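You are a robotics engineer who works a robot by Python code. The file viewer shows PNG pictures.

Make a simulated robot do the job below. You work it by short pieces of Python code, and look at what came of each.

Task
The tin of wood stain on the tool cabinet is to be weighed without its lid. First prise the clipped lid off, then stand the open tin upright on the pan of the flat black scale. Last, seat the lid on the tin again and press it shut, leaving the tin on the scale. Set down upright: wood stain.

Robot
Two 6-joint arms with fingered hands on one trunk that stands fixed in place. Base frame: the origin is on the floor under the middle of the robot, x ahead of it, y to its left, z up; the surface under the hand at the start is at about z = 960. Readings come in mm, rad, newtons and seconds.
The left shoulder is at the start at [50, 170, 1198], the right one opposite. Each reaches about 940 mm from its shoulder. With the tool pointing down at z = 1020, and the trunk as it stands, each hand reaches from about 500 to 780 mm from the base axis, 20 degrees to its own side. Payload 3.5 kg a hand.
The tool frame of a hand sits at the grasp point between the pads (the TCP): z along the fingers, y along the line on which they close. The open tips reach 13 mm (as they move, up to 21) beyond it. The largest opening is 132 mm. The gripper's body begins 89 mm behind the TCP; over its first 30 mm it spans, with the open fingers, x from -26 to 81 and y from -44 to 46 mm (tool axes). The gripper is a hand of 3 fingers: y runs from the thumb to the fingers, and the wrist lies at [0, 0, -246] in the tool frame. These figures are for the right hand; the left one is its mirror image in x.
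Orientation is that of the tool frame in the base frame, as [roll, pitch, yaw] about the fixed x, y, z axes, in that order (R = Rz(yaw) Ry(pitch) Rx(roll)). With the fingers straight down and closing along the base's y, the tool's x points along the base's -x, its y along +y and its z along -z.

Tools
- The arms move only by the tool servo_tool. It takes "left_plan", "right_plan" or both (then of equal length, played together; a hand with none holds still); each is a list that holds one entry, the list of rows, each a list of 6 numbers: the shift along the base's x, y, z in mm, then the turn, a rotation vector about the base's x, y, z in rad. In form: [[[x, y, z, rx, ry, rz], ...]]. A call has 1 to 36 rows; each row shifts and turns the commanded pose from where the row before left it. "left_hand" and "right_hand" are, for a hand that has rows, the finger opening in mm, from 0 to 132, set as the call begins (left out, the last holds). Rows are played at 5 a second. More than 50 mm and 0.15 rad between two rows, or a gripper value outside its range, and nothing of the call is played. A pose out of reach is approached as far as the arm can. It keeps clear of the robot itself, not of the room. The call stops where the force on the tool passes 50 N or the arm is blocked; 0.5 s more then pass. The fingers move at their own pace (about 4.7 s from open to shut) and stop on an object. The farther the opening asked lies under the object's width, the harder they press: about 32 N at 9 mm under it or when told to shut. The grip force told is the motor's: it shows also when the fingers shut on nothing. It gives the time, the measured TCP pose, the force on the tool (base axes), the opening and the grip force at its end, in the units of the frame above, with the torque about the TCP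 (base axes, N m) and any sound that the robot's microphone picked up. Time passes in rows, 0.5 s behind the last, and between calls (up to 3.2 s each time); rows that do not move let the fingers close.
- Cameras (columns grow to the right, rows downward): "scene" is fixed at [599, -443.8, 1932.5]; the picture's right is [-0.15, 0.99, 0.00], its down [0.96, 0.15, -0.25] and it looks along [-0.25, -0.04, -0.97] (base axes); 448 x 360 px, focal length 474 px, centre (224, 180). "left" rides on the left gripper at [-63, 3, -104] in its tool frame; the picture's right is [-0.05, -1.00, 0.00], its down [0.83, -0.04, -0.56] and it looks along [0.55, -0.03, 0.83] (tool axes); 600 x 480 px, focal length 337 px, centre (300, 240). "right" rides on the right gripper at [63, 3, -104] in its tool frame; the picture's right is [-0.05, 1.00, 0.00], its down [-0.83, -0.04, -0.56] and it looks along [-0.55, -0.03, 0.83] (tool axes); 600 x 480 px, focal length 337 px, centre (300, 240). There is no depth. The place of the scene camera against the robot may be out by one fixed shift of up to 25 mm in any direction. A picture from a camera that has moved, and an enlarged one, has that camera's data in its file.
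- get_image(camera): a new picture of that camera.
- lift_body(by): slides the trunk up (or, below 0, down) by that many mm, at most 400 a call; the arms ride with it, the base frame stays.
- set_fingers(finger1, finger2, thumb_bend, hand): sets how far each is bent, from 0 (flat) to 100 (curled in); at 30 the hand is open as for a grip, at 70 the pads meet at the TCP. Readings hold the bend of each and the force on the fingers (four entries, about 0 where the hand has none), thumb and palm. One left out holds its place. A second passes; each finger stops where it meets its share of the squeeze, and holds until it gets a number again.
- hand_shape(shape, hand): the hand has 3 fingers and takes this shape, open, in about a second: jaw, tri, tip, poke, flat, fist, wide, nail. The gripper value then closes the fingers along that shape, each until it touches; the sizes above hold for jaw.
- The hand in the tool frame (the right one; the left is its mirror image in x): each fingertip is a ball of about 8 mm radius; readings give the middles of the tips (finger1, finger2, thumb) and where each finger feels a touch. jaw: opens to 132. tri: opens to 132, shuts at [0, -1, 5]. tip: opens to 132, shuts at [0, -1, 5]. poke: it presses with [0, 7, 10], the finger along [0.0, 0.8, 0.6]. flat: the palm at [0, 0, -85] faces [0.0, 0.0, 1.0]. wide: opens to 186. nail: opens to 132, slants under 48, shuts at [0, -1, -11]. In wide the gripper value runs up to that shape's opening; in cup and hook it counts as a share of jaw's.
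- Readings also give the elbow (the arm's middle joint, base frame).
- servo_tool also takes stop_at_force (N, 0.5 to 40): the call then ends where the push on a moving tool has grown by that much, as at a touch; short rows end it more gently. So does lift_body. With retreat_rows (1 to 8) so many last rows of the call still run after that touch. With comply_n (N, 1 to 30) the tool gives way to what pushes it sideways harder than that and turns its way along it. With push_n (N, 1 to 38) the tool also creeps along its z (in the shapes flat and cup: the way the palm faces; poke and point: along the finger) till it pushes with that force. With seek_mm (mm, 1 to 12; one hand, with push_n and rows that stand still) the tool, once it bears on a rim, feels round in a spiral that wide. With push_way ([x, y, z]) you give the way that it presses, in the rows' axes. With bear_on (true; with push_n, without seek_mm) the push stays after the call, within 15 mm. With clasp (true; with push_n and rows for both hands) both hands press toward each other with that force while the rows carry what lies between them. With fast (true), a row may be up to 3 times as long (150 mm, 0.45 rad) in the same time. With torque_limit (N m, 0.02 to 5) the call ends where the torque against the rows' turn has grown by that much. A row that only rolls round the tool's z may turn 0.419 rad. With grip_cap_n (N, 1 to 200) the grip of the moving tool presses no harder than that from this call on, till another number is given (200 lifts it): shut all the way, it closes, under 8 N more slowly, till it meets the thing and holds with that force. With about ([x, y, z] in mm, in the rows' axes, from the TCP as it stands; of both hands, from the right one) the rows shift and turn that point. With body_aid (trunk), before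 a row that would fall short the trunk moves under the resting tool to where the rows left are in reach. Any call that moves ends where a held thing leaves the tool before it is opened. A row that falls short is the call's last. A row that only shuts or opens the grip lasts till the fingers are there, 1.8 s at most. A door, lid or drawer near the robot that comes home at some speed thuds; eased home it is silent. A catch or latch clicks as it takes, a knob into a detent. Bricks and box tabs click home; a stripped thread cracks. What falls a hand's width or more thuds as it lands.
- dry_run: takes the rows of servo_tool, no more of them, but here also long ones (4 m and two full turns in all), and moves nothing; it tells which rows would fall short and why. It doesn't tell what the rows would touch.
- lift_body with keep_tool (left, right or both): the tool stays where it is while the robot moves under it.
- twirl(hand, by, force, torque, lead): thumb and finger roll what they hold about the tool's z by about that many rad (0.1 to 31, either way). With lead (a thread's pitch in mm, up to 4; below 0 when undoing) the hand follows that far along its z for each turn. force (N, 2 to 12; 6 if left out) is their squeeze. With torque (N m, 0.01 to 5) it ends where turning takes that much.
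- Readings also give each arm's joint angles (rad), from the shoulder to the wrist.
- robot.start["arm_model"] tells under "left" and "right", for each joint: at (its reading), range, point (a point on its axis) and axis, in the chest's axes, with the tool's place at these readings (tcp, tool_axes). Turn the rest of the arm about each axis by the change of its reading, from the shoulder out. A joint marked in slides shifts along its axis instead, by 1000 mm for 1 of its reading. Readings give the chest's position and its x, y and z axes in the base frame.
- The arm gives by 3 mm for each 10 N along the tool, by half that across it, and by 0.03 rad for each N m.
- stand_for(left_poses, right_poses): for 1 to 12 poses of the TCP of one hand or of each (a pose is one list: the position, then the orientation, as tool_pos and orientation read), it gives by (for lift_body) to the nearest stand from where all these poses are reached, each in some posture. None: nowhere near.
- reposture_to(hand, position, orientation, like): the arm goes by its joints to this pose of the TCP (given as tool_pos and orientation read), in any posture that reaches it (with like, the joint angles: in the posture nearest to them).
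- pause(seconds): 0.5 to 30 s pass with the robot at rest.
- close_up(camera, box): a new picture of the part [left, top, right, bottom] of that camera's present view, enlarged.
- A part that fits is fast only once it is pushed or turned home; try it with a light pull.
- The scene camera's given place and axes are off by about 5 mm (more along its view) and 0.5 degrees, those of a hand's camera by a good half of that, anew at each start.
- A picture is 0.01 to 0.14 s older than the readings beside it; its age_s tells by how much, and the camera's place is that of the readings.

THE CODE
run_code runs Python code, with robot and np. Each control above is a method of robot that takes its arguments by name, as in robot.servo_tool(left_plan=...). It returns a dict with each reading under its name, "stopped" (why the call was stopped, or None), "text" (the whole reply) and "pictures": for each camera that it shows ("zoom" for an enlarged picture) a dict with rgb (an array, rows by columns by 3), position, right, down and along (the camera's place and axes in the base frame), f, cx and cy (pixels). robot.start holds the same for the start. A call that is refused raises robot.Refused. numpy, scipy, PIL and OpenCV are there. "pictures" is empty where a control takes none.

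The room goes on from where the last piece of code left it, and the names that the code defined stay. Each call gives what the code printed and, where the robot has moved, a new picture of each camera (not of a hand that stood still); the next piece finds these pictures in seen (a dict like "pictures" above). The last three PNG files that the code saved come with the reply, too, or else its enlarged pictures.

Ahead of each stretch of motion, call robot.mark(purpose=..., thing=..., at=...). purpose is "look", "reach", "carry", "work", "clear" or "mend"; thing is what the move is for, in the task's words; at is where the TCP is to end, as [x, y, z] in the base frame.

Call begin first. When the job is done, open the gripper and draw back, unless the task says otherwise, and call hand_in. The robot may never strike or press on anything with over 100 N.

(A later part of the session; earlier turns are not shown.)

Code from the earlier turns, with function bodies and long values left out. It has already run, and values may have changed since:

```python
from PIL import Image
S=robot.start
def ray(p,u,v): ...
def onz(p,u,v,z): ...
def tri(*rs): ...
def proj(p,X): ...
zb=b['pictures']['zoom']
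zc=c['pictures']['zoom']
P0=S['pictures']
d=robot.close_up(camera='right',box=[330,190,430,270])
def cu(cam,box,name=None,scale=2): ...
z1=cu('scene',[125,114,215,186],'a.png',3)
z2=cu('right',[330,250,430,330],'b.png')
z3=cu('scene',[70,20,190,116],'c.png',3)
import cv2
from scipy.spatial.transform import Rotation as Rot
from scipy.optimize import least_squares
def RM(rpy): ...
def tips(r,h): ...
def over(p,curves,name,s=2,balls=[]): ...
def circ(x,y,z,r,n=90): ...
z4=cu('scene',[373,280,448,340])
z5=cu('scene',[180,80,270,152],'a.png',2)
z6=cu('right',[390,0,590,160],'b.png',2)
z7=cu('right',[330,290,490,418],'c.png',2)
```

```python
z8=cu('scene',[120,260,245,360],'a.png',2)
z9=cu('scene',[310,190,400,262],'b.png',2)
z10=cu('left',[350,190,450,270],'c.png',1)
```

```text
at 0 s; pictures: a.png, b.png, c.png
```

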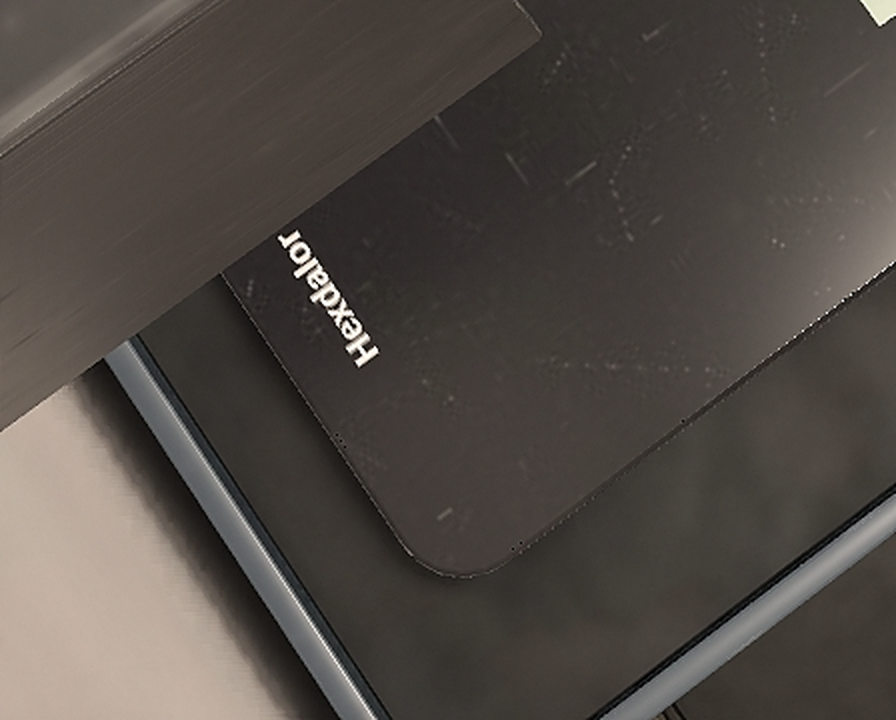

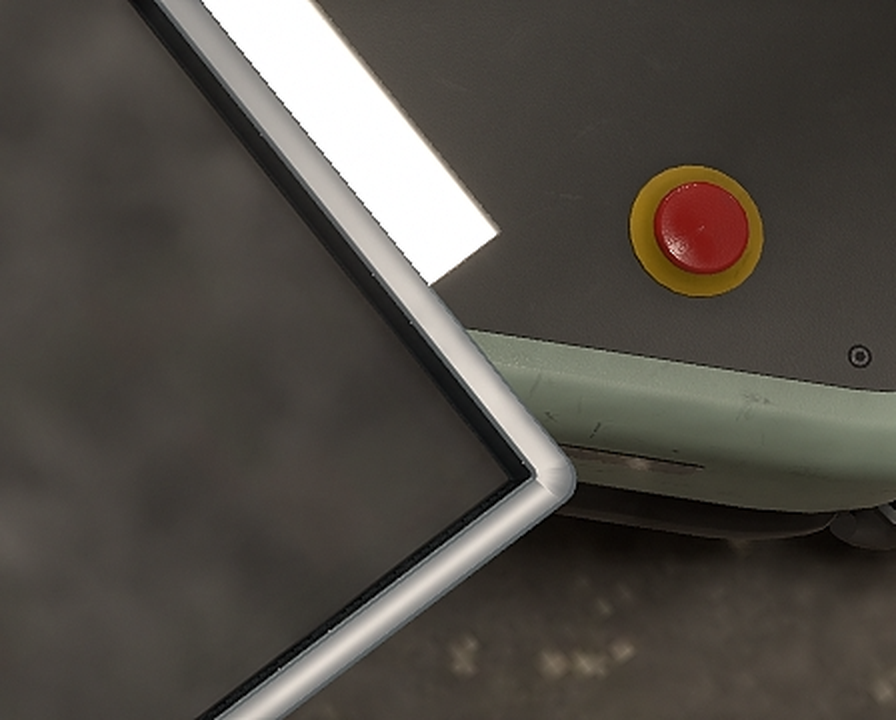

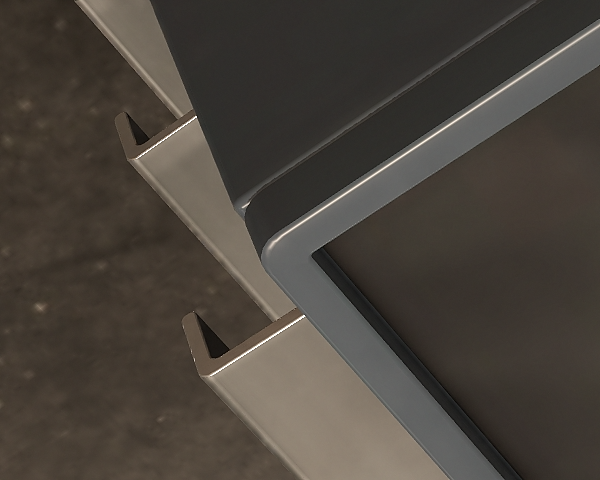

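```python
CAL={'scene':np.zeros(6),'right':np.zeros(6),'left':np.zeros(6)}  # offsets in camera axes
def adj(p,c):
    B=np.stack([p['right'],p['down'],p['along']],1); U,_,Vt=np.linalg.svd(B); B=U@Vt
    B2=B@Rot.from_rotvec(c[3:]).as_matrix()
    q=dict(p); q['position']=np.array(p['position'])+B@c[:3]; q['right'],q['down'],q['along']=B2.T
    return q
def dotfit(p):
    h=cv2.cvtColor(np.ascontiguousarray(p['rgb']),cv2.COLOR_RGB2HSV)
    m=((h[...,1]>105)&(h[...,2]>115)&(h[...,0]<22)).astype(np.uint8)
    cs,_=cv2.findContours(m,cv2.RETR_EXTERNAL,cv2.CHAIN_APPROX_NONE)
    return max(cs,key=cv2.contourArea)[:,0,:]+0.5
def cfit(pts):
    A=np.c_[2*pts[:,:2],np.ones(len(pts))];s=np.linalg.lstsq(A,(pts[:,:2]**2).sum(1),rcond=None)[0]
    r=np.sqrt(s[2]+s[0]**2+s[1]**2); return s[0],s[1],r,np.std(np.linalg.norm(pts[:,:2]-s[:2],axis=1))
def dotc(p,z):
    f=cfit(np.array([onz(p,u,v,z) for u,v in dotfit(p)])); return proj(p,[f[0],f[1],z])[0],f
d1,f1=dotc(z1,1073);d2,f2=dotc(zb,1073);print(f1,f2)
obs=[
 [('scene',z1,*d1),('right',zb,*d2)],
 [('scene',z5,89/2,253/2),('right',z6,81/2,372/2)],
 [('scene',z5,714/2,503/2),('right',z6,1034/2,588/2)],
 [('scene',z5,429/2,701/2),('right',z6,572/2,960/2)],
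 [('scene',z5,342/2,124/2),('right',z6,507/2,8/2)],
 [('scene',z8,379/2,354/2),('right',z7,555/2,694/2)],
 [('scene',z8,445/2,515/2),('right',z7,654/2,798/2)],
 [('scene',z8,630/2,238/2),('right',z7,907/2,553/2)],
 [('scene',z9,533/2,476/2),('left',z10,311,255)],
 [('scene',z9,499/2,233/2),('left',z10,203,377)],
 [('scene',z9,702/2,228/2),('left',P0['left'],257,166.7)],
]
tr=tips(S,'right');tl=tips(S,'left')
known=[('scene',z3,187/3,446/3,tr[2]),('scene',z3,1125/3,510/3,tr[0]),('scene',z3,1098/3,649/3,tr[1]),('scene',z4,548/2,333/2,tl[2])]
def res(x):
    C={'scene':x[:6],'right':x[6:12],'left':x[12:18]};X=x[18:].reshape(-1,3);r=[]
    for o,Xi in zip(obs,X):
        for cam,p,u,v in o:
            q=adj(p,C[cam]); r+=list((proj(q,Xi)[0]-[u,v])/p['f']/0.0008)
    for cam,p,u,v,Xi in known:
        q=adj(p,C[cam]); r+=list((proj(q,Xi)[0]-[u,v])/p['f']/0.002)
    r+=list(x[:3]/14)+list(x[3:6]/0.006)+list(x[6:9]/2)+list(x[9:12]/0.0035)+list(x[12:15]/2)+list(x[15:18]/0.0035)
    r+=list((X[2:5,2]-X[1,2])/0.3)+list((X[6:8,2]-X[5,2])/0.3)+[(X[1,2]-960.5)/3]
    return np.array(r)
x0=np.r_[np.zeros(18),np.concatenate([tri(*[ray(p,u,v) for _,p,u,v in o])[0] for o in obs])]
sol=least_squares(res,x0,x_scale='jac');x=sol.x
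np.set_printoptions(precision=3,suppress=True,linewidth=160)
print(x[:18].reshape(3,6));print(x[18:].reshape(-1,3));print(sol.fun)
CAL={'scene':x[:6],'right':x[6:12],'left':x[12:18]}
sc=adj(P0['scene'],CAL['scene']);rc=adj(P0['right'],CAL['right'])
```

```text
(np.float64(324.9227207978005), np.float64(-594.7868128675759), np.float64(16.298730969284087), np.float64(0.10816527382110239)) (np.float64(329.4034656912712), np.float64(-601.8730296115168), np.float64(16.202863592994014), np.float64(0.11306886446074992))
[[-0.955 -8.41   9.25  -0.005 -0.009 -0.005]
 [ 0.445 -0.814 -1.466  0.001 -0.     0.002]
 [-0.133  0.006 -0.091 -0.002 -0.002 -0.001]]
[[ 325.028 -602.828 1077.246]
 [ 193.922 -594.566  960.527]
 [ 229.844 -450.773  960.509]
 [ 283.99  -504.564  960.519]
 [ 154.942 -544.79   960.535]
 [ 621.983 -547.98   975.945]
 [ 659.69  -523.088  975.921]
 [ 580.84  -486.332  975.907]
 [ 425.04  -195.614  971.522]
 [ 366.907 -196.053  928.901]
 [ 206.345   41.434  263.912]]
[-0.453  0.134  0.119 -0.058  0.169  0.229 -0.057 -0.05  -0.148 -0.113  0.049  0.04  -0.138 -0.007  0.044  0.007 -0.005  0.153 -0.006 -0.03   0.256  0.279
 -0.171 -0.252  0.076 -0.128 -0.026  0.141  0.109 -0.238 -0.029  0.205  0.039 -0.044  0.013 -0.018  0.131 -0.127  0.051 -0.06  -0.329  0.277 -0.192  0.201
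 -0.218 -0.438  0.098 -0.219  0.388  0.118  0.073 -0.132 -0.068 -0.601  0.661 -0.877 -1.465 -0.816  0.222 -0.407 -0.733  0.187 -0.111  0.563 -0.067  0.003
 -0.045 -0.56  -0.535 -0.391 -0.062 -0.027  0.025 -0.083 -0.129  0.009]
at 0 s; pictures: none, as the robot has not moved
```

```python
Z1=adj(z1,CAL['scene']);Z2=adj(z2,CAL['right']);ZD=adj(d['pictures']['zoom'],CAL['right']);ZB=adj(zb,CAL['right'])
TC=np.array([325.0,-602.8])
def fitrz(items,z0=1077,free=False):
    def f(q):
        c=q[2:] if free else TC
        return [np.linalg.norm(onz(p,u/s,v/s,q[1])[:2]-c)-q[0] for p,s,pts in items for u,v in pts]
    s=least_squares(f,[50,z0]+(list(TC) if free else []));return s.x,np.abs(s.fun).max()
fl=[(Z1,3,[(243,450),(1028,440),(640,78),(635,826),(900,172),(370,720)]),(Z2,2,[(207,320),(305,0),(300,592),(840,828),(1200,772),(500,751)]),(ZD,2,[(1140,315),(700,405),(400,620)])]
rim=[(Z1,3,[(213,460),(1066,440),(650,55)]),(Z2,2,[(128,280),(285,640),(520,780),(190,510)])]
inn=[(Z1,3,[(298,450),(976,440),(640,127),(630,772)]),(Z2,2,[(320,320),(870,756),(520,660),(1200,702)]),(ZD,2,[(1140,433),(700,535)])]
rimtop=[(ZD,2,[(1140,228),(800,288),(450,472)]),(Z2,2,[(148,280),(300,628)])]
foot=[(Z1,3,[(1113,690),(760,1082),(500,1015),(1000,975)]),(ZB,1,[(250,32),(110,175),(170,68),(340,60)])]
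for n,i in [('flange',fl),('rim',rim),('inner',inn),('rimtop',rimtop),('foot',foot)]:
    print(n,fitrz(i,1077 if n!='foot' else 962),fitrz(i,1077 if n!='foot' else 962,True))
# furniture
bl=onz(rc,8/2,345/2,972);br=onz(rc,838/2,835/2,972);print('back edge',bl,br)
e=(br-bl)/np.linalg.norm(br-bl);nrm=np.array([-e[1],e[0],0]);print(e,nrm)
def uv(X): return np.array([(X-br)@e,(X-br)@nrm,X[2]])
for gap in (0,20,40,80):
    def onplane(px,n,p0):
        o,dd=ray(sc,px[0]/3,px[1]/3);return o+dd*((p0-o)@n)/(dd@n)
    t=onplane((50,1060),nrm,br-gap*nrm);bb=onplane((315,995),nrm,br-gap*nrm)
    print(gap,'wall top',uv(t),'wall bottom',uv(bb),'front top',uv(onplane((523,718),e,t)),'front bot',uv(onplane((585,793),e,bb)))
ZC=adj(zc,CAL['scene'])
for n,px in dict(T=(241,78),dispA=(246,110),dispB=(286,165),dispC=(268,94),dispD=(308,149),c1=(232,46),c2=(347,192),c3=(152,337)).items():
    X=onz(ZC,*px,976);print(n,X,uv(X))
Z7=adj(z7,CAL['right'])
for px in [(145,505),(665,836),(400,695),(850,755),(350,330)]:
    X=onz(Z7,px[0]/2,px[1]/2,976);print(X,uv(X))
print('tin',uv(np.r_[TC,1077]),'rh',uv(np.array(S['right_tool_pos'])),'cam',uv(sc['position']))
print('stamp',onz(rc,282,268,975),onz(rc,280,300,1020),'beaker',onz(rc,160,95,960))
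```

```text
flange (array([  49.494, 1078.291]), np.float64(1.5535935250107826)) (array([  49.513, 1078.499,  324.704, -602.689]), np.float64(1.2407804883085731))
rim (array([  53.971, 1074.563]), np.float64(0.3557304269799104)) (array([  54.023, 1074.78 ,  324.829, -602.61 ]), np.float64(0.21672004578709902))
inner (array([  42.416, 1078.79 ]), np.float64(0.7195098965326707)) (array([  42.503, 1078.801,  324.918, -602.316]), np.float64(0.4079555707918274))
rimtop (array([  52.672, 1074.215]), np.float64(0.43387406244818294)) (array([   0.   , 1278.471,  157.635, -679.681]), np.float64(7.389484032738756e-07))
foot (array([ 54.753, 966.119]), np.float64(1.7681503297549597)) (array([  54.459,  964.604,  325.752, -602.488]), np.float64(1.3094843797547782))
back edge [ 267.76  -970.862  972.   ] [ 728.217 -509.457  972.   ]
[0.706 0.708 0.   ] [-0.708  0.706  0.   ]
0 wall top [-112.255   -0.    1568.966] wall bottom [-111.518   -0.    1319.381] front top [-112.255  137.039 1574.779] front bot [-111.518  136.021 1338.71 ]
20 wall top [-120.416  -20.    1519.173] wall bottom [-119.576  -20.    1234.746] front top [-120.416  136.169 1525.798] front bot [-119.576  135.01  1256.773]
40 wall top [-128.576  -40.    1469.38 ] wall bottom [-127.634  -40.    1150.111] front top [-128.576  135.299 1476.816] front bot [-127.634  133.998 1174.837]
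80 wall top [-144.898  -80.    1369.794] wall bottom [-143.75   -80.     980.842] front top [-144.898  133.56  1378.853] front bot [-143.75   131.975 1010.964]
T [ 444.483 -479.466  976.   ] [-179.195  222.022  976.   ]
dispA [ 472.122 -470.488  976.   ] [-153.317  208.8    976.   ]
dispB [ 514.31  -428.106  976.   ] [-93.516 208.875 976.   ]
dispC [ 454.898 -453.342  976.   ] [-153.346  233.103  976.   ]
dispD [ 497.455 -411.031  976.   ] [-93.336 232.867 976.   ]
c1 [ 416.998 -492.15   976.   ] [-207.587  232.517  976.   ]
c2 [ 528.905 -372.041  976.   ] [-43.522 238.147 976.   ]
c3 [ 674.486 -518.619  976.   ] [-44.44  31.56 976.  ]
[ 558.67  -631.375  976.   ] [-206.062   33.891  976.   ]
[ 673.581 -518.878  976.   ] [-45.262  32.018 976.   ]
[ 620.772 -578.806  976.   ] [-124.984   27.066  976.   ]
[ 646.208 -485.267  976.   ] [-40.807  75.136 976.   ]
[ 512.292 -596.654  976.   ] [-214.246   91.245  976.   ]
tin [-350.895  219.475 1077.   ] rh [-480.349  236.791 1172.6  ] cam [ -53.796  143.268 1925.655]
stamp [ 395.984 -712.688  975.   ] [ 402.836 -713.35  1020.   ] beaker [ 208.807 -805.946  960.   ]
at 0 s; pictures: none, as the robot has not moved
```

```python
from scipy.spatial.transform import Slerp, RotationSpline
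from scipy.interpolate import CubicSpline
AM=S['arm_model'];last=S
def fk(h,q,r=None):
    r=r or last; m=AM[h];T=np.eye(4);pts=[]
    for i in range(7):
        ax=np.array(m['axis'][i],float);p=np.array(m['point'][i],float);dq=q[i]-m['at'][i];M=np.eye(4)
        if m['slides'][i]: M[:3,3]=ax*dq*1000
        elif ax.any():
            Rm=Rot.from_rotvec(ax/np.linalg.norm(ax)*dq).as_matrix();M[:3,:3]=Rm;M[:3,3]=p-Rm@p
        T=T@M;pts.append(T[:3,:3]@p+T[:3,3])
    C=np.array(r['chest axes']).T;c0=np.array(r['chest position'])
    return c0+C@(T[:3,:3]@m['tcp']+T[:3,3]),C@T[:3,:3]@np.array(m['tool_axes']).T,[c0+C@p for p in pts]
def ik(h,p,R,q0):
    def f(q):
        pp,RR,_=fk(h,q);return np.r_[(pp-p)/300,Rot.from_matrix(RR@R.T).as_rotvec(),q[2]]
    return least_squares(f,q0).x
def pose(h,r=None):
    r=r or last; return np.array(r[h+'_tool_pos'],float),RM(r[h+'_orientation'])
def sideR(head,pitch,roll=0,h='left'):
    a,b=np.radians([head,pitch]);z=np.array([np.cos(a)*np.cos(b),np.sin(a)*np.cos(b),-np.sin(b)])
    up=np.array([np.cos(a)*np.sin(b),np.sin(a)*np.sin(b),np.cos(b)]);x=-up if h=='left' else up
    return np.stack([x,np.cross(z,x),z],1)@Rot.from_rotvec([0,0,np.radians(roll)]).as_matrix()
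def path(wps,n=None,vmax=35,wmax=0.12,ease=True):
    P=np.array([w[0] for w in wps],float);Rs=Rot.from_matrix([w[1] for w in wps])
    seg=[max(np.linalg.norm(P[i+1]-P[i])/vmax,(Rs[i+1]*Rs[i].inv()).magnitude()/wmax,1e-3) for i in range(len(P)-1)]
    t=np.r_[0,np.cumsum(seg)]
    if n is None: n=max(2,int(np.ceil(t[-1]))+(2 if ease else 0))
    w=np.ones(n)
    if ease and n>=4: w[0]=w[-1]=0.35;w[1]=w[-2]=0.75
    s=np.clip(np.r_[0,np.cumsum(w)]/w.sum()*t[-1],0,t[-1])
    if len(P)>2:
        from scipy.interpolate import PchipInterpolator
        pp=PchipInterpolator(t,P)(s)
    else: pp=P[0]+np.outer(s/t[-1],P[1]-P[0])
    rr=Slerp(t,Rs)(s)
    rows=[list(map(float,np.r_[pp[i+1]-pp[i],(rr[i+1]*rr[i].inv()).as_rotvec()])) for i in range(n)]
    return rows,pp,rr
def check(h,pp,rr,q=None,every=2):
    q=np.array(last[h+'_joint angles']) if q is None else q
    for i in range(len(pp)):
        q=ik(h,pp[i],rr[i].as_matrix(),q)
        if i%every==0 or i==len(pp)-1: print(i,pp[i].round(0),q.round(2),'wrist',fk(h,q)[2][5].round(0))
    return q
def xy(u,v,z): X=br+u*e+v*nrm; return np.array([X[0],X[1],z])
def show(r,hs=('left','right')):
    global last; last=r
    print('t',r['t'],'stopped',r['stopped'],[ (k,r[k]) for k in r if 'sound' in k or 'heard' in k])
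    for h in hs:
        print(h,*[f"{k}={r.get(h+'_'+k)}" for k in ['tool_pos','orientation','contact_force','torque','opening','grasp_force','bend','finger forces','fingertips','joint angles']])
W1=(np.array([420,-380,1095.]),sideR(-88,22,50))
print(W1[1],sideR(-88,22,-50))
for roll in (50,-50):
    print(roll,np.degrees(Rot.from_matrix(sideR(-88,22,roll)@pose('left')[1].T).magnitude()))
print(np.degrees(Rot.from_matrix(sideR(-95,12)@pose('left')[1].T).magnitude()))
```

```text
[[ 0.757  0.652  0.032]
 [ 0.267 -0.264 -0.927]
 [-0.596  0.71  -0.375]] [[-0.774  0.632  0.032]
 [ 0.214  0.309 -0.927]
 [-0.596 -0.71  -0.375]]
50 145.4337355892543
-50 76.87752692634984
116.71733260329756
at 0 s; pictures: none, as the robot has not moved
```

```python
def camat(h,p,R):
    p0,R0=pose(h,S);c=P0[h];D=R@R0.T
    return dict(position=p+D@(c['position']-p0),right=D@c['right'],down=D@c['down'],along=D@c['along'],f=c['f'],cx=300,cy=240)
for p,R in [(np.array([420,-380,1095.]),sideR(-88,22,-50)),(np.array([470,-330,1110.]),sideR(-75,15,-70)),(np.array([450,-350,1110.]),sideR(-70,10,-60)),(np.array([450,-330,1150.]),sideR(-70,5,-50))]:
    cc=camat('left',p,R)
    print(cc['position'],proj(cc,[xy(-115,136,1235),xy(-115,136,1340),xy(-400,136,1235),xy(-400,136,1340),xy(-400,-20,1235),xy(-400,0,1340),np.r_[TC,1078]]).round(0).tolist())
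    rows,pp,rr=path([pose('left'),(p,R)]);check('left',pp,rr,every=4)
```

```text
[ 466.436 -296.083 1168.506] [[688.0, -1053.0], [-4280.0, 7931.0], [603.0, -17.0], [825.0, -140.0], [543.0, -164.0], [734.0, -294.0], [421.0, 147.0]]
0 [ 553.  -79. 1174.] [-0.46  1.95  0.    0.18 -0.   -1.95  2.03] wrist [ 553.  -80. 1421.]
4 [ 519. -156. 1154.] [-0.52  1.92  0.    0.13  0.21 -1.7   1.99] wrist [ 498.  -85. 1389.]
8 [ 475. -254. 1128.] [-0.6   1.81 -0.    0.07  0.49 -1.31  1.81] wrist [ 446.  -99. 1317.]
12 [ 432. -353. 1102.] [-0.69  1.61 -0.    0.06  0.91 -0.93  1.37] wrist [ 416. -136. 1218.]
14 [ 420. -380. 1095.] [-0.73  1.55  0.    0.06  1.08 -0.87  1.19] wrist [ 412. -152. 1187.]
[ 502.391 -222.41  1154.461] [[561.0, -28.0], [839.0, -117.0], [499.0, 207.0], [602.0, 195.0], [482.0, 113.0], [573.0, 107.0], [370.0, 263.0]]
0 [ 553.  -79. 1174.] [-0.46  1.95  0.    0.18 -0.   -1.95  2.03] wrist [ 553.  -80. 1421.]
4 [ 530. -149. 1157.] [-0.48  1.92 -0.    0.13  0.26 -1.66  2.08] wrist [ 504.  -66. 1387.]
8 [ 500. -238. 1134.] [-0.53  1.78 -0.    0.05  0.58 -1.18  1.99] wrist [ 450.  -64. 1300.]
12 [ 473. -322. 1112.] [-0.63  1.54 -0.    0.03  1.14 -0.72  1.54] wrist [ 411.  -95. 1185.]
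13 [ 470. -330. 1110.] [-0.64  1.51  0.    0.03  1.22 -0.69  1.46] wrist [ 408. -100. 1174.]
[ 468.466 -239.716 1155.804] [[513.0, -91.0], [797.0, -256.0], [509.0, 189.0], [619.0, 157.0], [470.0, 102.0], [563.0, 77.0], [382.0, 270.0]]
0 [ 553.  -79. 1174.] [-0.46  1.95  0.    0.18 -0.   -1.95  2.03] wrist [ 553.  -80. 1421.]
4 [ 527. -148. 1158.] [-0.5   1.93 -0.    0.12  0.21 -1.64  2.08] wrist [ 492.  -70. 1389.]
8 [ 493. -237. 1137.] [-0.57  1.81  0.    0.04  0.47 -1.14  2.  ] wrist [ 425.  -72. 1306.]
12 [ 459. -326. 1116.] [-0.7   1.55  0.    0.01  1.04 -0.57  1.5 ] wrist [ 376. -105. 1189.]
14 [ 450. -350. 1110.] [-0.74  1.46 -0.    0.01  1.4  -0.48  1.15] wrist [ 367. -122. 1153.]
[ 462.11  -219.023 1196.248] [[387.0, -39.0], [566.0, -195.0], [472.0, 175.0], [563.0, 127.0], [424.0, 102.0], [502.0, 63.0], [368.0, 272.0]]
0 [ 553.  -79. 1174.] [-0.46  1.95  0.    0.18 -0.   -1.95  2.03] wrist [ 553.  -80. 1421.]
4 [ 529. -138. 1169.] [-0.49  1.95  0.    0.12  0.19 -1.66  2.04] wrist [ 489.  -64. 1400.]
8 [ 497. -214. 1161.] [-0.54  1.87 -0.    0.03  0.44 -1.2   1.93] wrist [ 422.  -55. 1333.]
12 [ 466. -290. 1154.] [-0.64  1.65 -0.   -0.01  0.92 -0.67  1.5 ] wrist [ 378.  -74. 1232.]
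15 [ 450. -330. 1150.] [-0.7   1.5  -0.   -0.    1.51 -0.52  0.89] wrist [ 366.  -99. 1172.]
at 0 s; pictures: none, as the robot has not moved
```

```python
W1=(np.array([450,-345,1095.]),sideR(-78,12,-65))
rows,pp,rr=path([pose('left'),W1])
print(robot.dry_run(left_plan=[rows])['text'])
robot.mark(purpose='reach',thing='tin of wood stain',at=W1[0].tolist())
show(robot.servo_tool(left_plan=[rows]))
```

```text
every row is in reach
left fingertips at the last pose, as now bent (base frame): [[490.0, -328.0, 1034.0], [468.0, -330.0, 1024.0], [423.0, -368.0, 1162.0]]
t 4.0 stopped None []
left tool_pos=[450.1, -342.7, 1096.6] orientation=[-1.8, 0.424, -3.025] contact_force=[1.0, -0.7, -0.7] torque=[0.04, 0.0, -0.04] opening=131.7 grasp_force=0.1 bend=[30.0, 30.0, 30.0] finger forces=[0.1, 0.0, 0.0, 0.0, 0.1, 0.0] fingertips=[[-11.8, 73.8, 5.6], [12.2, 74.1, 4.6], [-0.4, -75.2, 4.1]] joint angles=[-0.67, 1.459, 0.0, 0.03, 1.382, -0.689, 1.215]
right tool_pos=[220.2, -683.4, 1174.1] orientation=[3.139, -0.001, 3.141] contact_force=[-0.5, -0.1, 0.6] torque=[0.0, -0.03, 0.03] opening=132.1 grasp_force=0.1 bend=[30.0, 30.0, 30.0] finger forces=[0.0, 0.0, 0.1, 0.1, 0.0, 0.1] fingertips=[[12.2, 74.0, 4.6], [-12.0, 74.7, 5.4], [0.2, -74.8, 4.0]] joint angles=[1.25, 1.962, 0.0, 0.164, -0.002, -1.962, -2.82]
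at 4 s; pictures: scene, left
```

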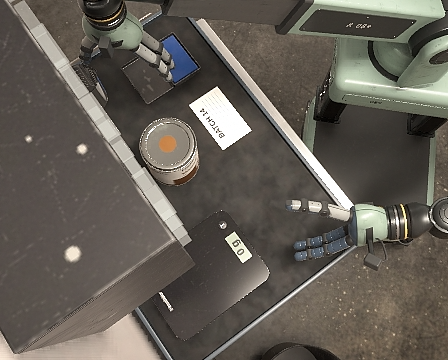

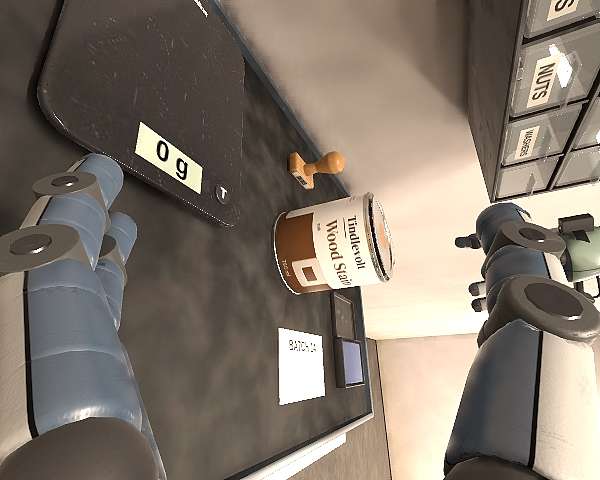

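```python
P1=dict(seen)
l1=cu('left',[315,185,445,289],'a.png',2)
l2=cu('left',[345,185,405,233],'b.png',2)
l3=cu('left',[350,245,410,293],'c.png',2)
lc=adj(P1['left'],CAL['left'])
def onv(p,u,v,vv):
    o,dd=ray(p,u,v);return o+dd*((br+vv*nrm-o)@nrm)/(dd@nrm)
for px in [(525,0),(510,85),(490,200)]: print('front',uv(onv(lc,*px,136)))
for g in (0,10,20,30): print(g,uv(onv(lc,469,120,-g)),uv(onv(lc,469,10,-g)))
```

```text
front [-182.507  136.    1222.508]
front [-262.415  136.    1221.783]
front [-501.707  136.    1220.017]
0 [-485.943   -0.    1219.242] [-290.486   -0.    1217.195]
10 [-499.982  -10.    1221.429] [-299.118  -10.    1219.325]
20 [-514.022  -20.    1223.615] [-307.75   -20.    1221.455]
30 [-528.061  -30.    1225.802] [-316.382  -30.    1223.585]
at 4 s; pictures: a.png, b.png, c.png
```

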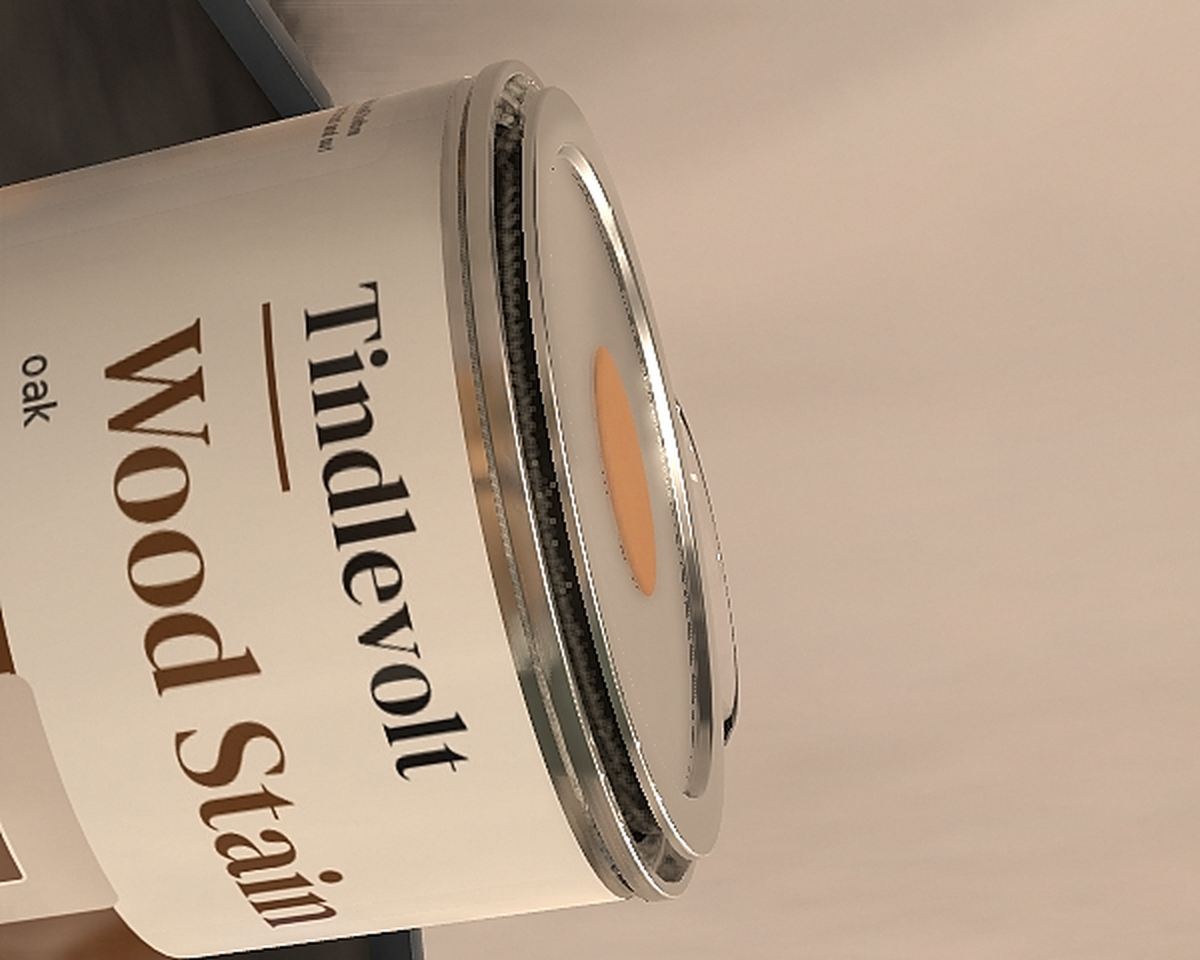

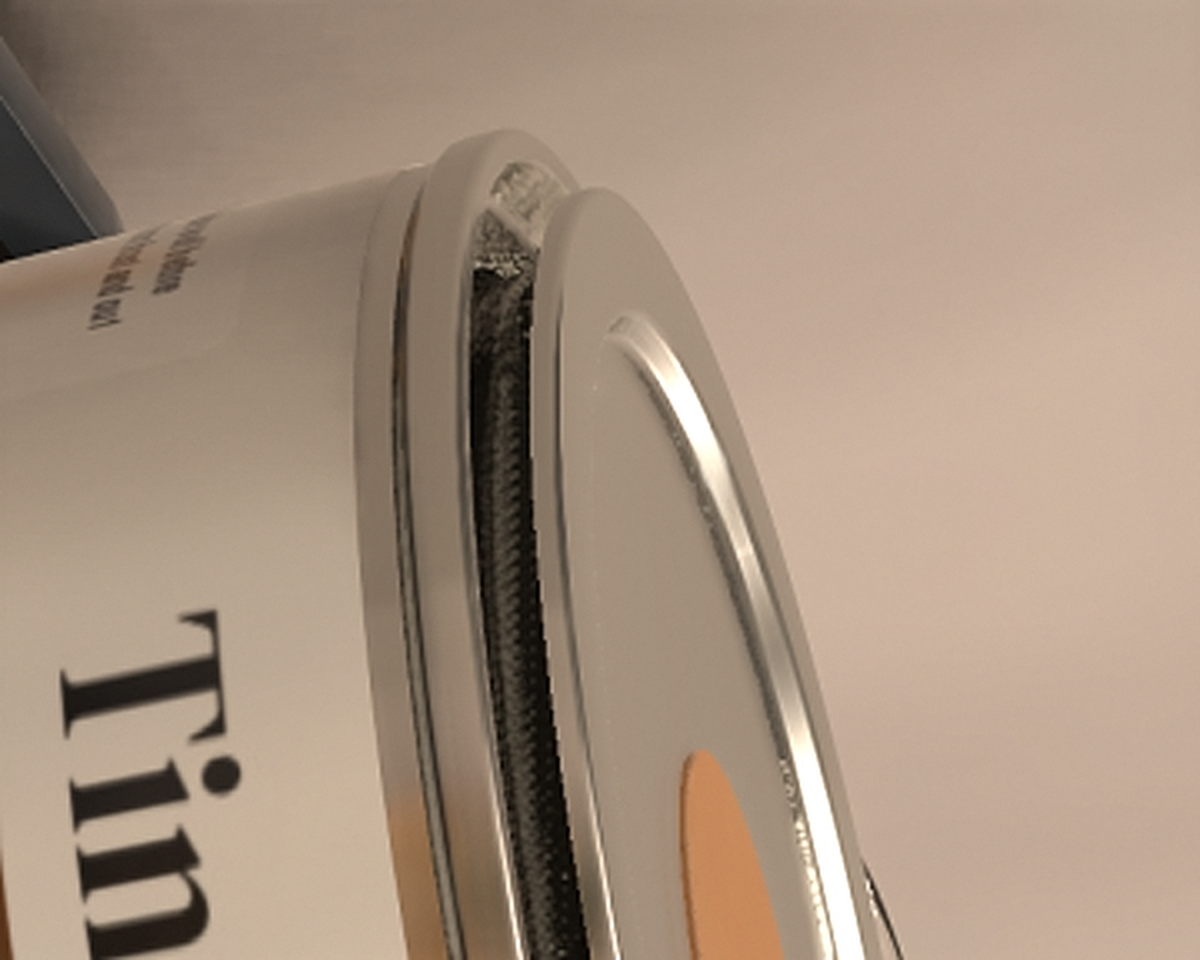

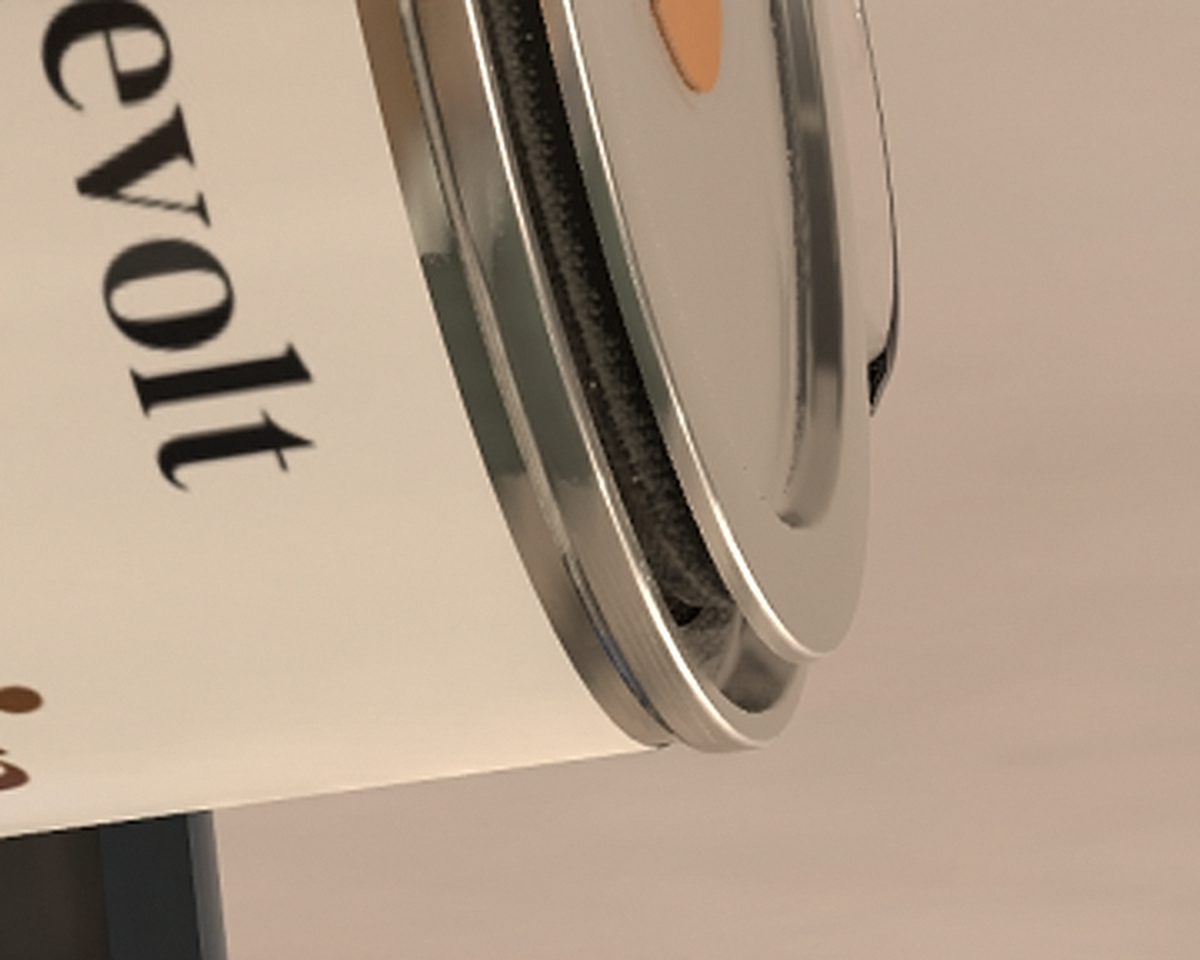

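```python
l4=cu('left',[440,190,600,318],'a.png',2)
l5=cu('left',[350,0,600,200],'b.png',2)
s6=cu('scene',[278,160,448,296],'c.png',3)
L1=adj(l1,CAL['left']);L2=adj(l2,CAL['left']);L3=adj(l3,CAL['left'])
print(tri(ray(Z1,*d1),ray(ZB,*d2),ray(L1,625/2,472/2)))
print(tri(ray(adj(z3,CAL['scene']),410/3,300/3),ray(lc,577,223)))
```

```text
(array([ 325.041, -603.058, 1080.13 ]), [np.float64(1.2279255319691735), np.float64(1.8919796526020145), np.float64(1.8903346847064268)])
(array([ 258.951, -681.265, 1294.287]), [np.float64(1.647887997147668), np.float64(1.647887997147687)])
at 4 s; pictures: a.png, b.png, c.png
```

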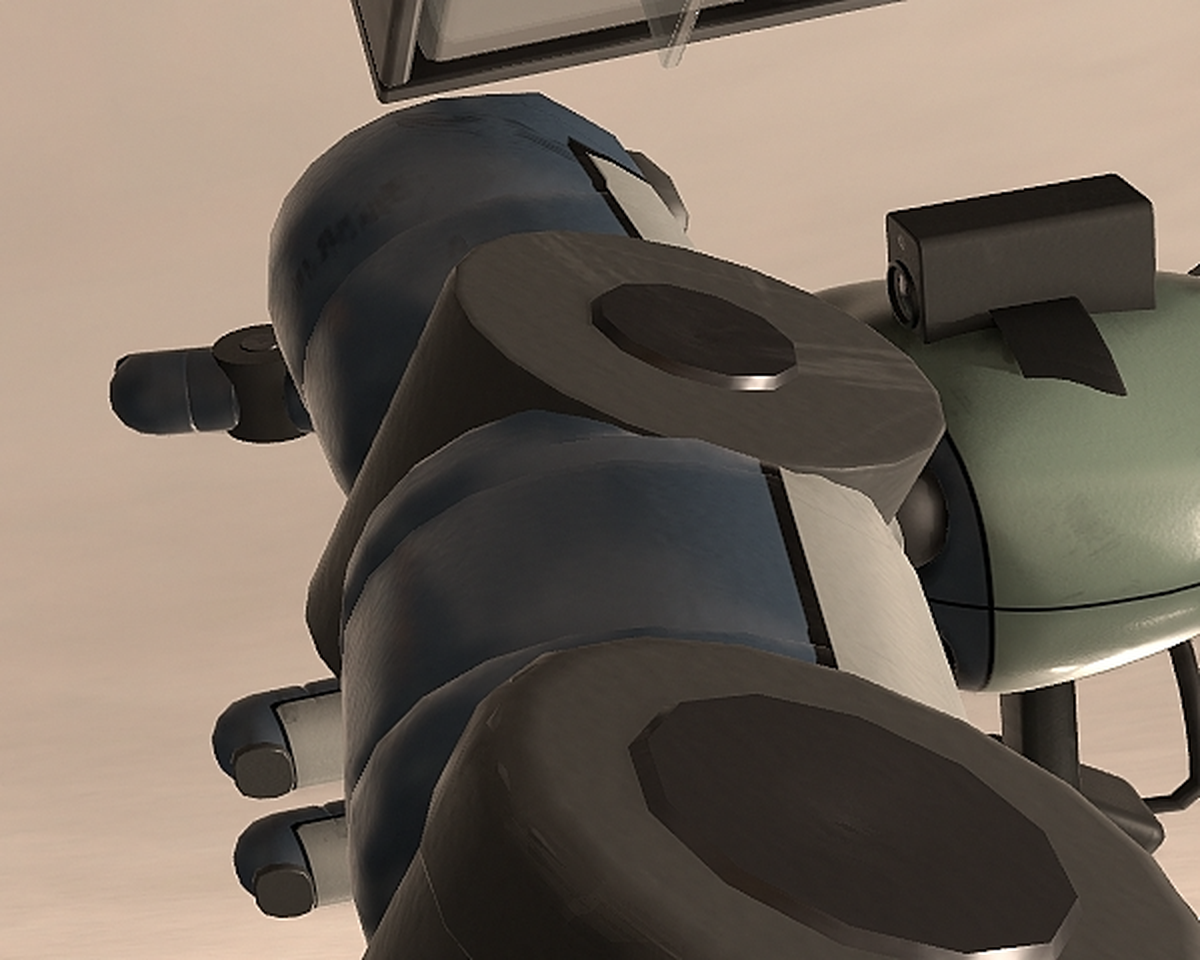

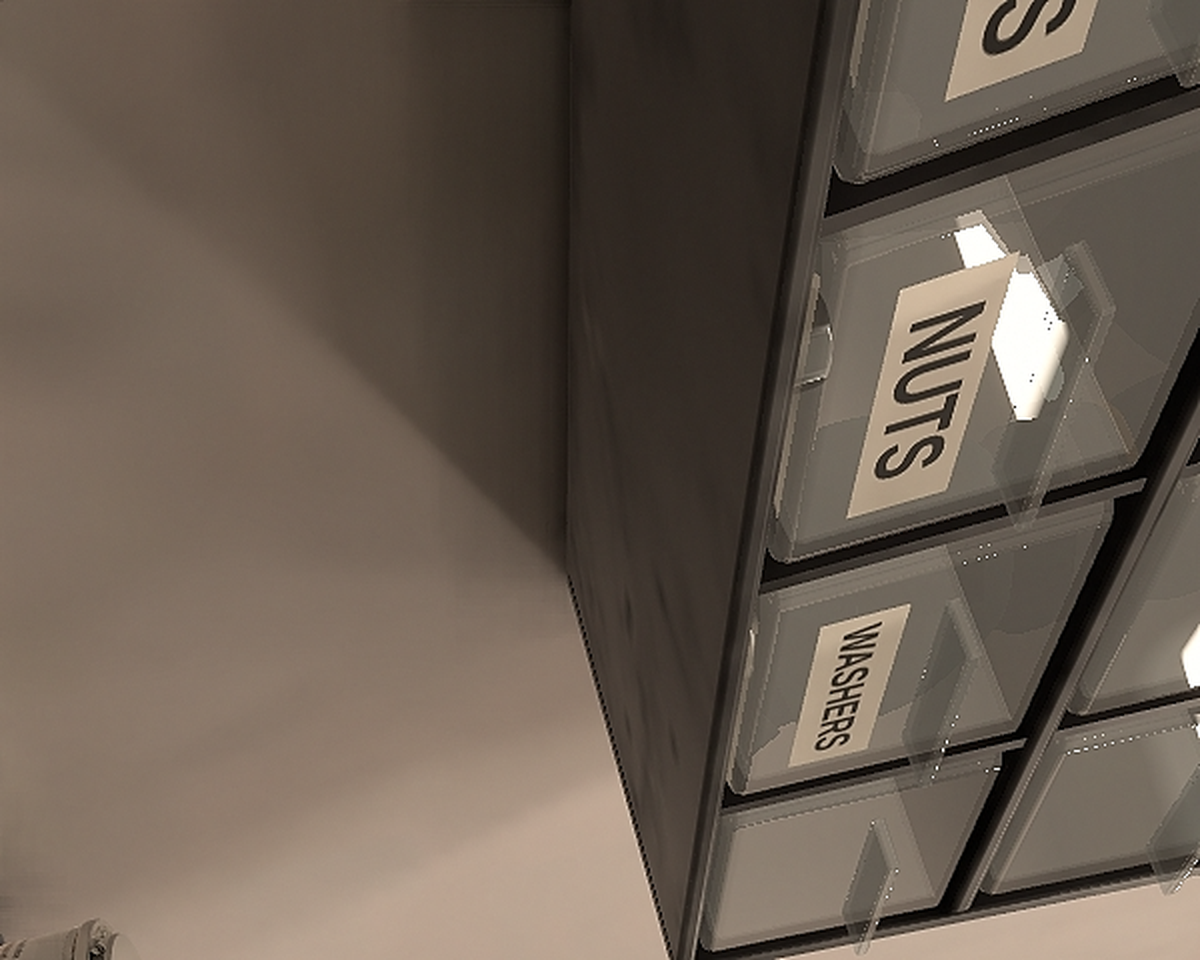

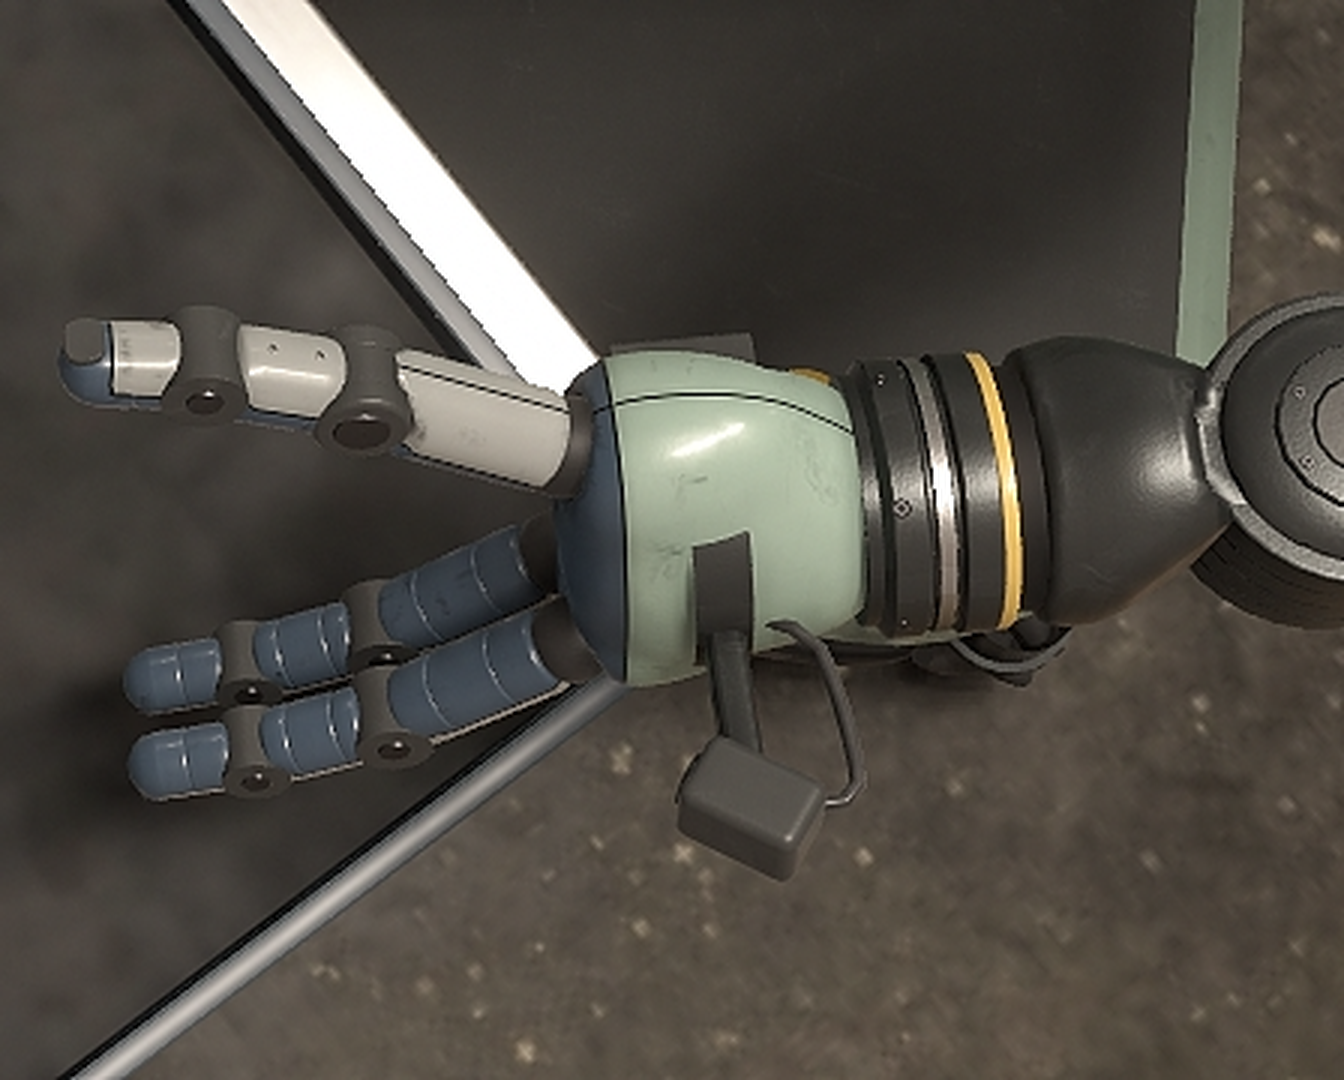

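```python
L5=adj(l5,CAL['left'])
print('handles',[uv(onz(sc,575/3,720/3,z)) for z in (1280,1400,1490)],[uv(onz(sc,430/3,502/3,z)) for z in (1280,1490)])
print('corner',uv(onz(sc,585/3,793/3,1222)),uv(onz(adj(z8,CAL['scene']),541/2,35/2,1222)),uv(onz(sc,315/3,995/3,1222)))
def downR(cam_az):
    a=np.radians(cam_az);x=np.array([np.cos(a),np.sin(a),0]);z=np.array([0,0,-1.]);return np.stack([x,np.cross(z,x),z],1)
RL=sideR(-92,13);hd=np.array([np.cos(np.radians(-92)),np.sin(np.radians(-92)),0])
GL=np.r_[TC,1030]+8*hd
PL=GL-115*RL[:,2]
rowsL,ppL,rrL=path([pose('left'),(PL,RL),(GL-60*RL[:,2],RL),(GL,RL)],vmax=24)
n=len(rowsL);print(n)
RR=downR(100);HR=np.r_[TC,1118]
rowsR,ppR,rrR=path([pose('right'),(HR,RR)],n=n)
check('left',ppL,rrL);check('right',ppR,rrR,every=4)
print(robot.dry_run(left_plan=[rowsL],right_plan=[rowsR])['text'])
print(robot.dry_run(left_plan=[rowsL+[[0]*6]],right_plan=[rowsR+[[0,0,-28,0,0,0]]])['text'])
# clearance of left finger tips to tin on the way
for p,r in zip(ppL,rrL):
    T=p+np.array(last['left_fingertips'])@r.as_matrix().T
    print((np.linalg.norm(T[:,:2]-TC,axis=1)-54-9).round(0),T[:,2].round(0),end=' | ')
```

```text
handles [array([-146.741,  150.413, 1280.   ]), array([-129.467,  149.085, 1400.   ]), array([-116.511,  148.089, 1490.   ])] [array([-271.301,  153.934, 1280.   ]), array([-200.557,  150.465, 1490.   ])]
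corner [-122.996  134.58  1222.   ] [-122.46  135.07 1222.  ] [-120.79   -23.012 1222.   ]
17
0 [ 450. -343. 1097.] [-0.67  1.46  0.    0.03  1.38 -0.69  1.21] wrist [ 399. -107. 1148.]
2 [ 428. -353. 1093.] [-0.71  1.44  0.    0.02  1.42 -0.67  1.05] wrist [ 383. -116. 1142.]
4 [ 393. -378. 1086.] [-0.78  1.42 -0.    0.02  1.47 -0.64  0.78] wrist [ 360. -138. 1132.]
6 [ 365. -407. 1079.] [-0.85  1.4  -0.    0.03  1.49 -0.62  0.54] wrist [ 344. -165. 1123.]
8 [ 344. -440. 1070.] [-0.91  1.4  -0.    0.05  1.49 -0.61  0.32] wrist [ 335. -198. 1117.]
10 [ 332. -476. 1061.] [-0.96  1.4   0.    0.08  1.45 -0.61  0.13] wrist [ 334. -235. 1113.]
12 [ 328. -516. 1052.] [-1.    1.4  -0.    0.12  1.42 -0.6   0.03] wrist [ 336. -276. 1107.]
14 [ 326. -563. 1041.] [-1.05  1.39  0.    0.16  1.43 -0.55  0.03] wrist [ 335. -323. 1097.]
16 [ 325. -603. 1032.] [-1.08  1.39 -0.    0.19  1.43 -0.52  0.03] wrist [ 333. -363. 1087.]
17 [ 325. -611. 1030.] [-1.09  1.39  0.    0.2   1.44 -0.51  0.03] wrist [ 333. -371. 1085.]
0 [ 220. -683. 1174.] [ 1.25  1.96 -0.    0.16 -0.   -1.96 -2.82] wrist [ 220. -684. 1420.]
4 [ 242. -667. 1163.] [ 1.2   1.95 -0.    0.15  0.   -1.95 -2.49] wrist [ 242. -668. 1409.]
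8 [ 269. -646. 1148.] [ 1.14  1.93  0.    0.14  0.   -1.93 -2.06] wrist [ 269. -646. 1394.]
12 [ 297. -625. 1133.] [ 1.07  1.91  0.    0.13  0.   -1.91 -1.62] wrist [ 297. -625. 1380.]
16 [ 323. -605. 1119.] [ 1.01  1.88  0.    0.12 -0.   -1.88 -1.22] wrist [ 323. -605. 1366.]
17 [ 325. -603. 1118.] [ 1.    1.88  0.    0.12 -0.   -1.88 -1.18] wrist [ 325. -603. 1364.]
every row is in reach
left fingertips at the last pose, as now bent (base frame): [[398.0, -623.0, 1040.0], [399.0, -617.0, 1017.0], [250.0, -613.0, 1028.0]]
right fingertips at the last pose, as now bent (base frame): [[396.0, -576.0, 1113.0], [400.0, -600.0, 1113.0], [251.0, -614.0, 1114.0]]
every row is in reach
left fingertips at the last pose, as now bent (base frame): [[398.0, -623.0, 1040.0], [399.0, -617.0, 1017.0], [250.0, -613.0, 1028.0]]
right fingertips at the last pose, as now bent (base frame): [[396.0, -576.0, 1085.0], [400.0, -600.0, 1085.0], [251.0, -614.0, 1086.0]]
[258. 246. 192.] [1035. 1025. 1163.] | [253. 242. 186.] [1035. 1025. 1160.] | [241. 231. 173.] [1037. 1024. 1155.] | [224. 215. 157.] [1039. 1024. 1148.] | [205. 199. 142.] [1042. 1025. 1139.] | [186. 182. 129.] [1045. 1027. 1129.] | [166. 163. 117.] [1048. 1028. 1119.] | [145. 144. 107.] [1052. 1030. 1107.] | [124. 125.  96.] [1055. 1033. 1096.] | [103. 105.  86.] [1059. 1036. 1083.] | [82. 86. 76.] [1062. 1039. 1071.] | [62. 67. 65.] [1065. 1042. 1058.] | [45. 50. 49.] [1062. 1039. 1051.] | [29. 33. 33.] [1057. 1034. 1046.] | [17. 20. 20.] [1051. 1028. 1041.] | [11. 13. 13.] [1046. 1023. 1035.] | [11. 11. 12.] [1042. 1019. 1031.] | [13. 12. 13.] [1040. 1017. 1029.] |
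at 4 s; pictures: scene
```

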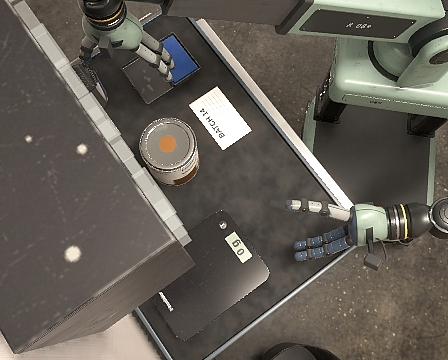

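```python
def intool(cam,r,h,u,v,xp):
    p,R=pose(h,r);o,dd=ray(cam,u,v);o=R.T@(o-p);dd=R.T@dd;return o+dd*(xp-o[0])/dd[0]
for nme,u,v,xp in [('tDIP',155,463,10.5),('tPIP',117,587,12),('fDIP',1068,358,22),('fPIP',1137,480,23.5)]:
    print(nme,intool(rc,S,'right',u/2,v/2,xp))
S6=adj(s6,CAL['scene']);p,R=pose('left')
for nme,a_,b_ in [('tDIP',(205,402),(537,234)),('tPIP',(360,432),(555,300)),('fDIP',(255,778),(63,182)),('fPIP',(393,749),(31,243))]:
    X,er=tri(ray(S6,a_[0]/3,a_[1]/3),ray(lc,*b_));print(nme,R.T@(X-p),er[0])
print(intool(S6,last,'left',585/3,450/3,0),intool(S6,last,'left',570/3,635/3,-12))
```

```text
tDIP [ 10.5   -70.996 -15.27 ]
tPIP [ 12.    -57.462 -46.355]
fDIP [ 22.     66.668 -16.802]
fPIP [ 23.5    54.588 -49.296]
tDIP [-11.074 -71.43  -15.148] 0.46759190341208956
tPIP [-12.057 -57.129 -45.41 ] 0.543514558554124
fDIP [-20.858  66.983 -14.166] 0.13444732464720166
fPIP [-22.932  54.268 -45.994] 0.20054583934647183
[  0.    -25.799 -92.055] [-12.     29.08  -86.737]
at 4 s; pictures: none, as the robot has not moved
```

```python
GL=np.r_[TC,1029]+3*hd
rowsL,ppL,rrL=path([pose('left'),(GL-112*RL[:,2],RL),(GL-60*RL[:,2],RL),(GL,RL)],vmax=24)
HR=np.r_[TC,1108]
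rowsR,ppR,rrR=path([pose('right'),(np.array([305,-618,1128.]),downR(110)),(HR,RR)],n=len(rowsL))
robot.mark(purpose='reach',thing='tin of wood stain and its lid',at=GL.tolist())
show(robot.servo_tool(left_plan=[rowsL],right_plan=[rowsR],right_hand=104))
```

```text
t 8.4 stopped None []
left tool_pos=[324.5, -608.2, 1027.1] orientation=[-3.133, 1.336, 1.537] contact_force=[-0.4, 0.0, 0.2] torque=[0.01, -0.01, -0.02] opening=131.7 grasp_force=0.1 bend=[30.0, 30.0, 30.0] finger forces=[0.0, 0.0, 0.1, 0.0, 0.0, 0.1] fingertips=[[-11.8, 73.8, 5.6], [12.2, 74.1, 4.6], [-0.4, -75.2, 4.1]] joint angles=[-1.084, 1.388, 0.0, 0.199, 1.422, -0.518, 0.038]
right tool_pos=[324.8, -602.2, 1108.6] orientation=[-3.137, -0.001, 1.745] contact_force=[0.0, -1.2, 0.4] torque=[-0.01, -0.01, 0.02] opening=102.8 grasp_force=0.1 bend=[39.0, 39.0, 39.0] finger forces=[0.1, 0.0, 0.0, 0.1, 0.0, 0.1] fingertips=[[12.0, 59.7, 6.0], [-12.4, 60.1, 5.7], [-0.7, -60.4, 5.4]] joint angles=[1.0, 1.871, 0.0, 0.115, -0.005, -1.873, -1.178]
at 8 s; pictures: scene, right, left
```

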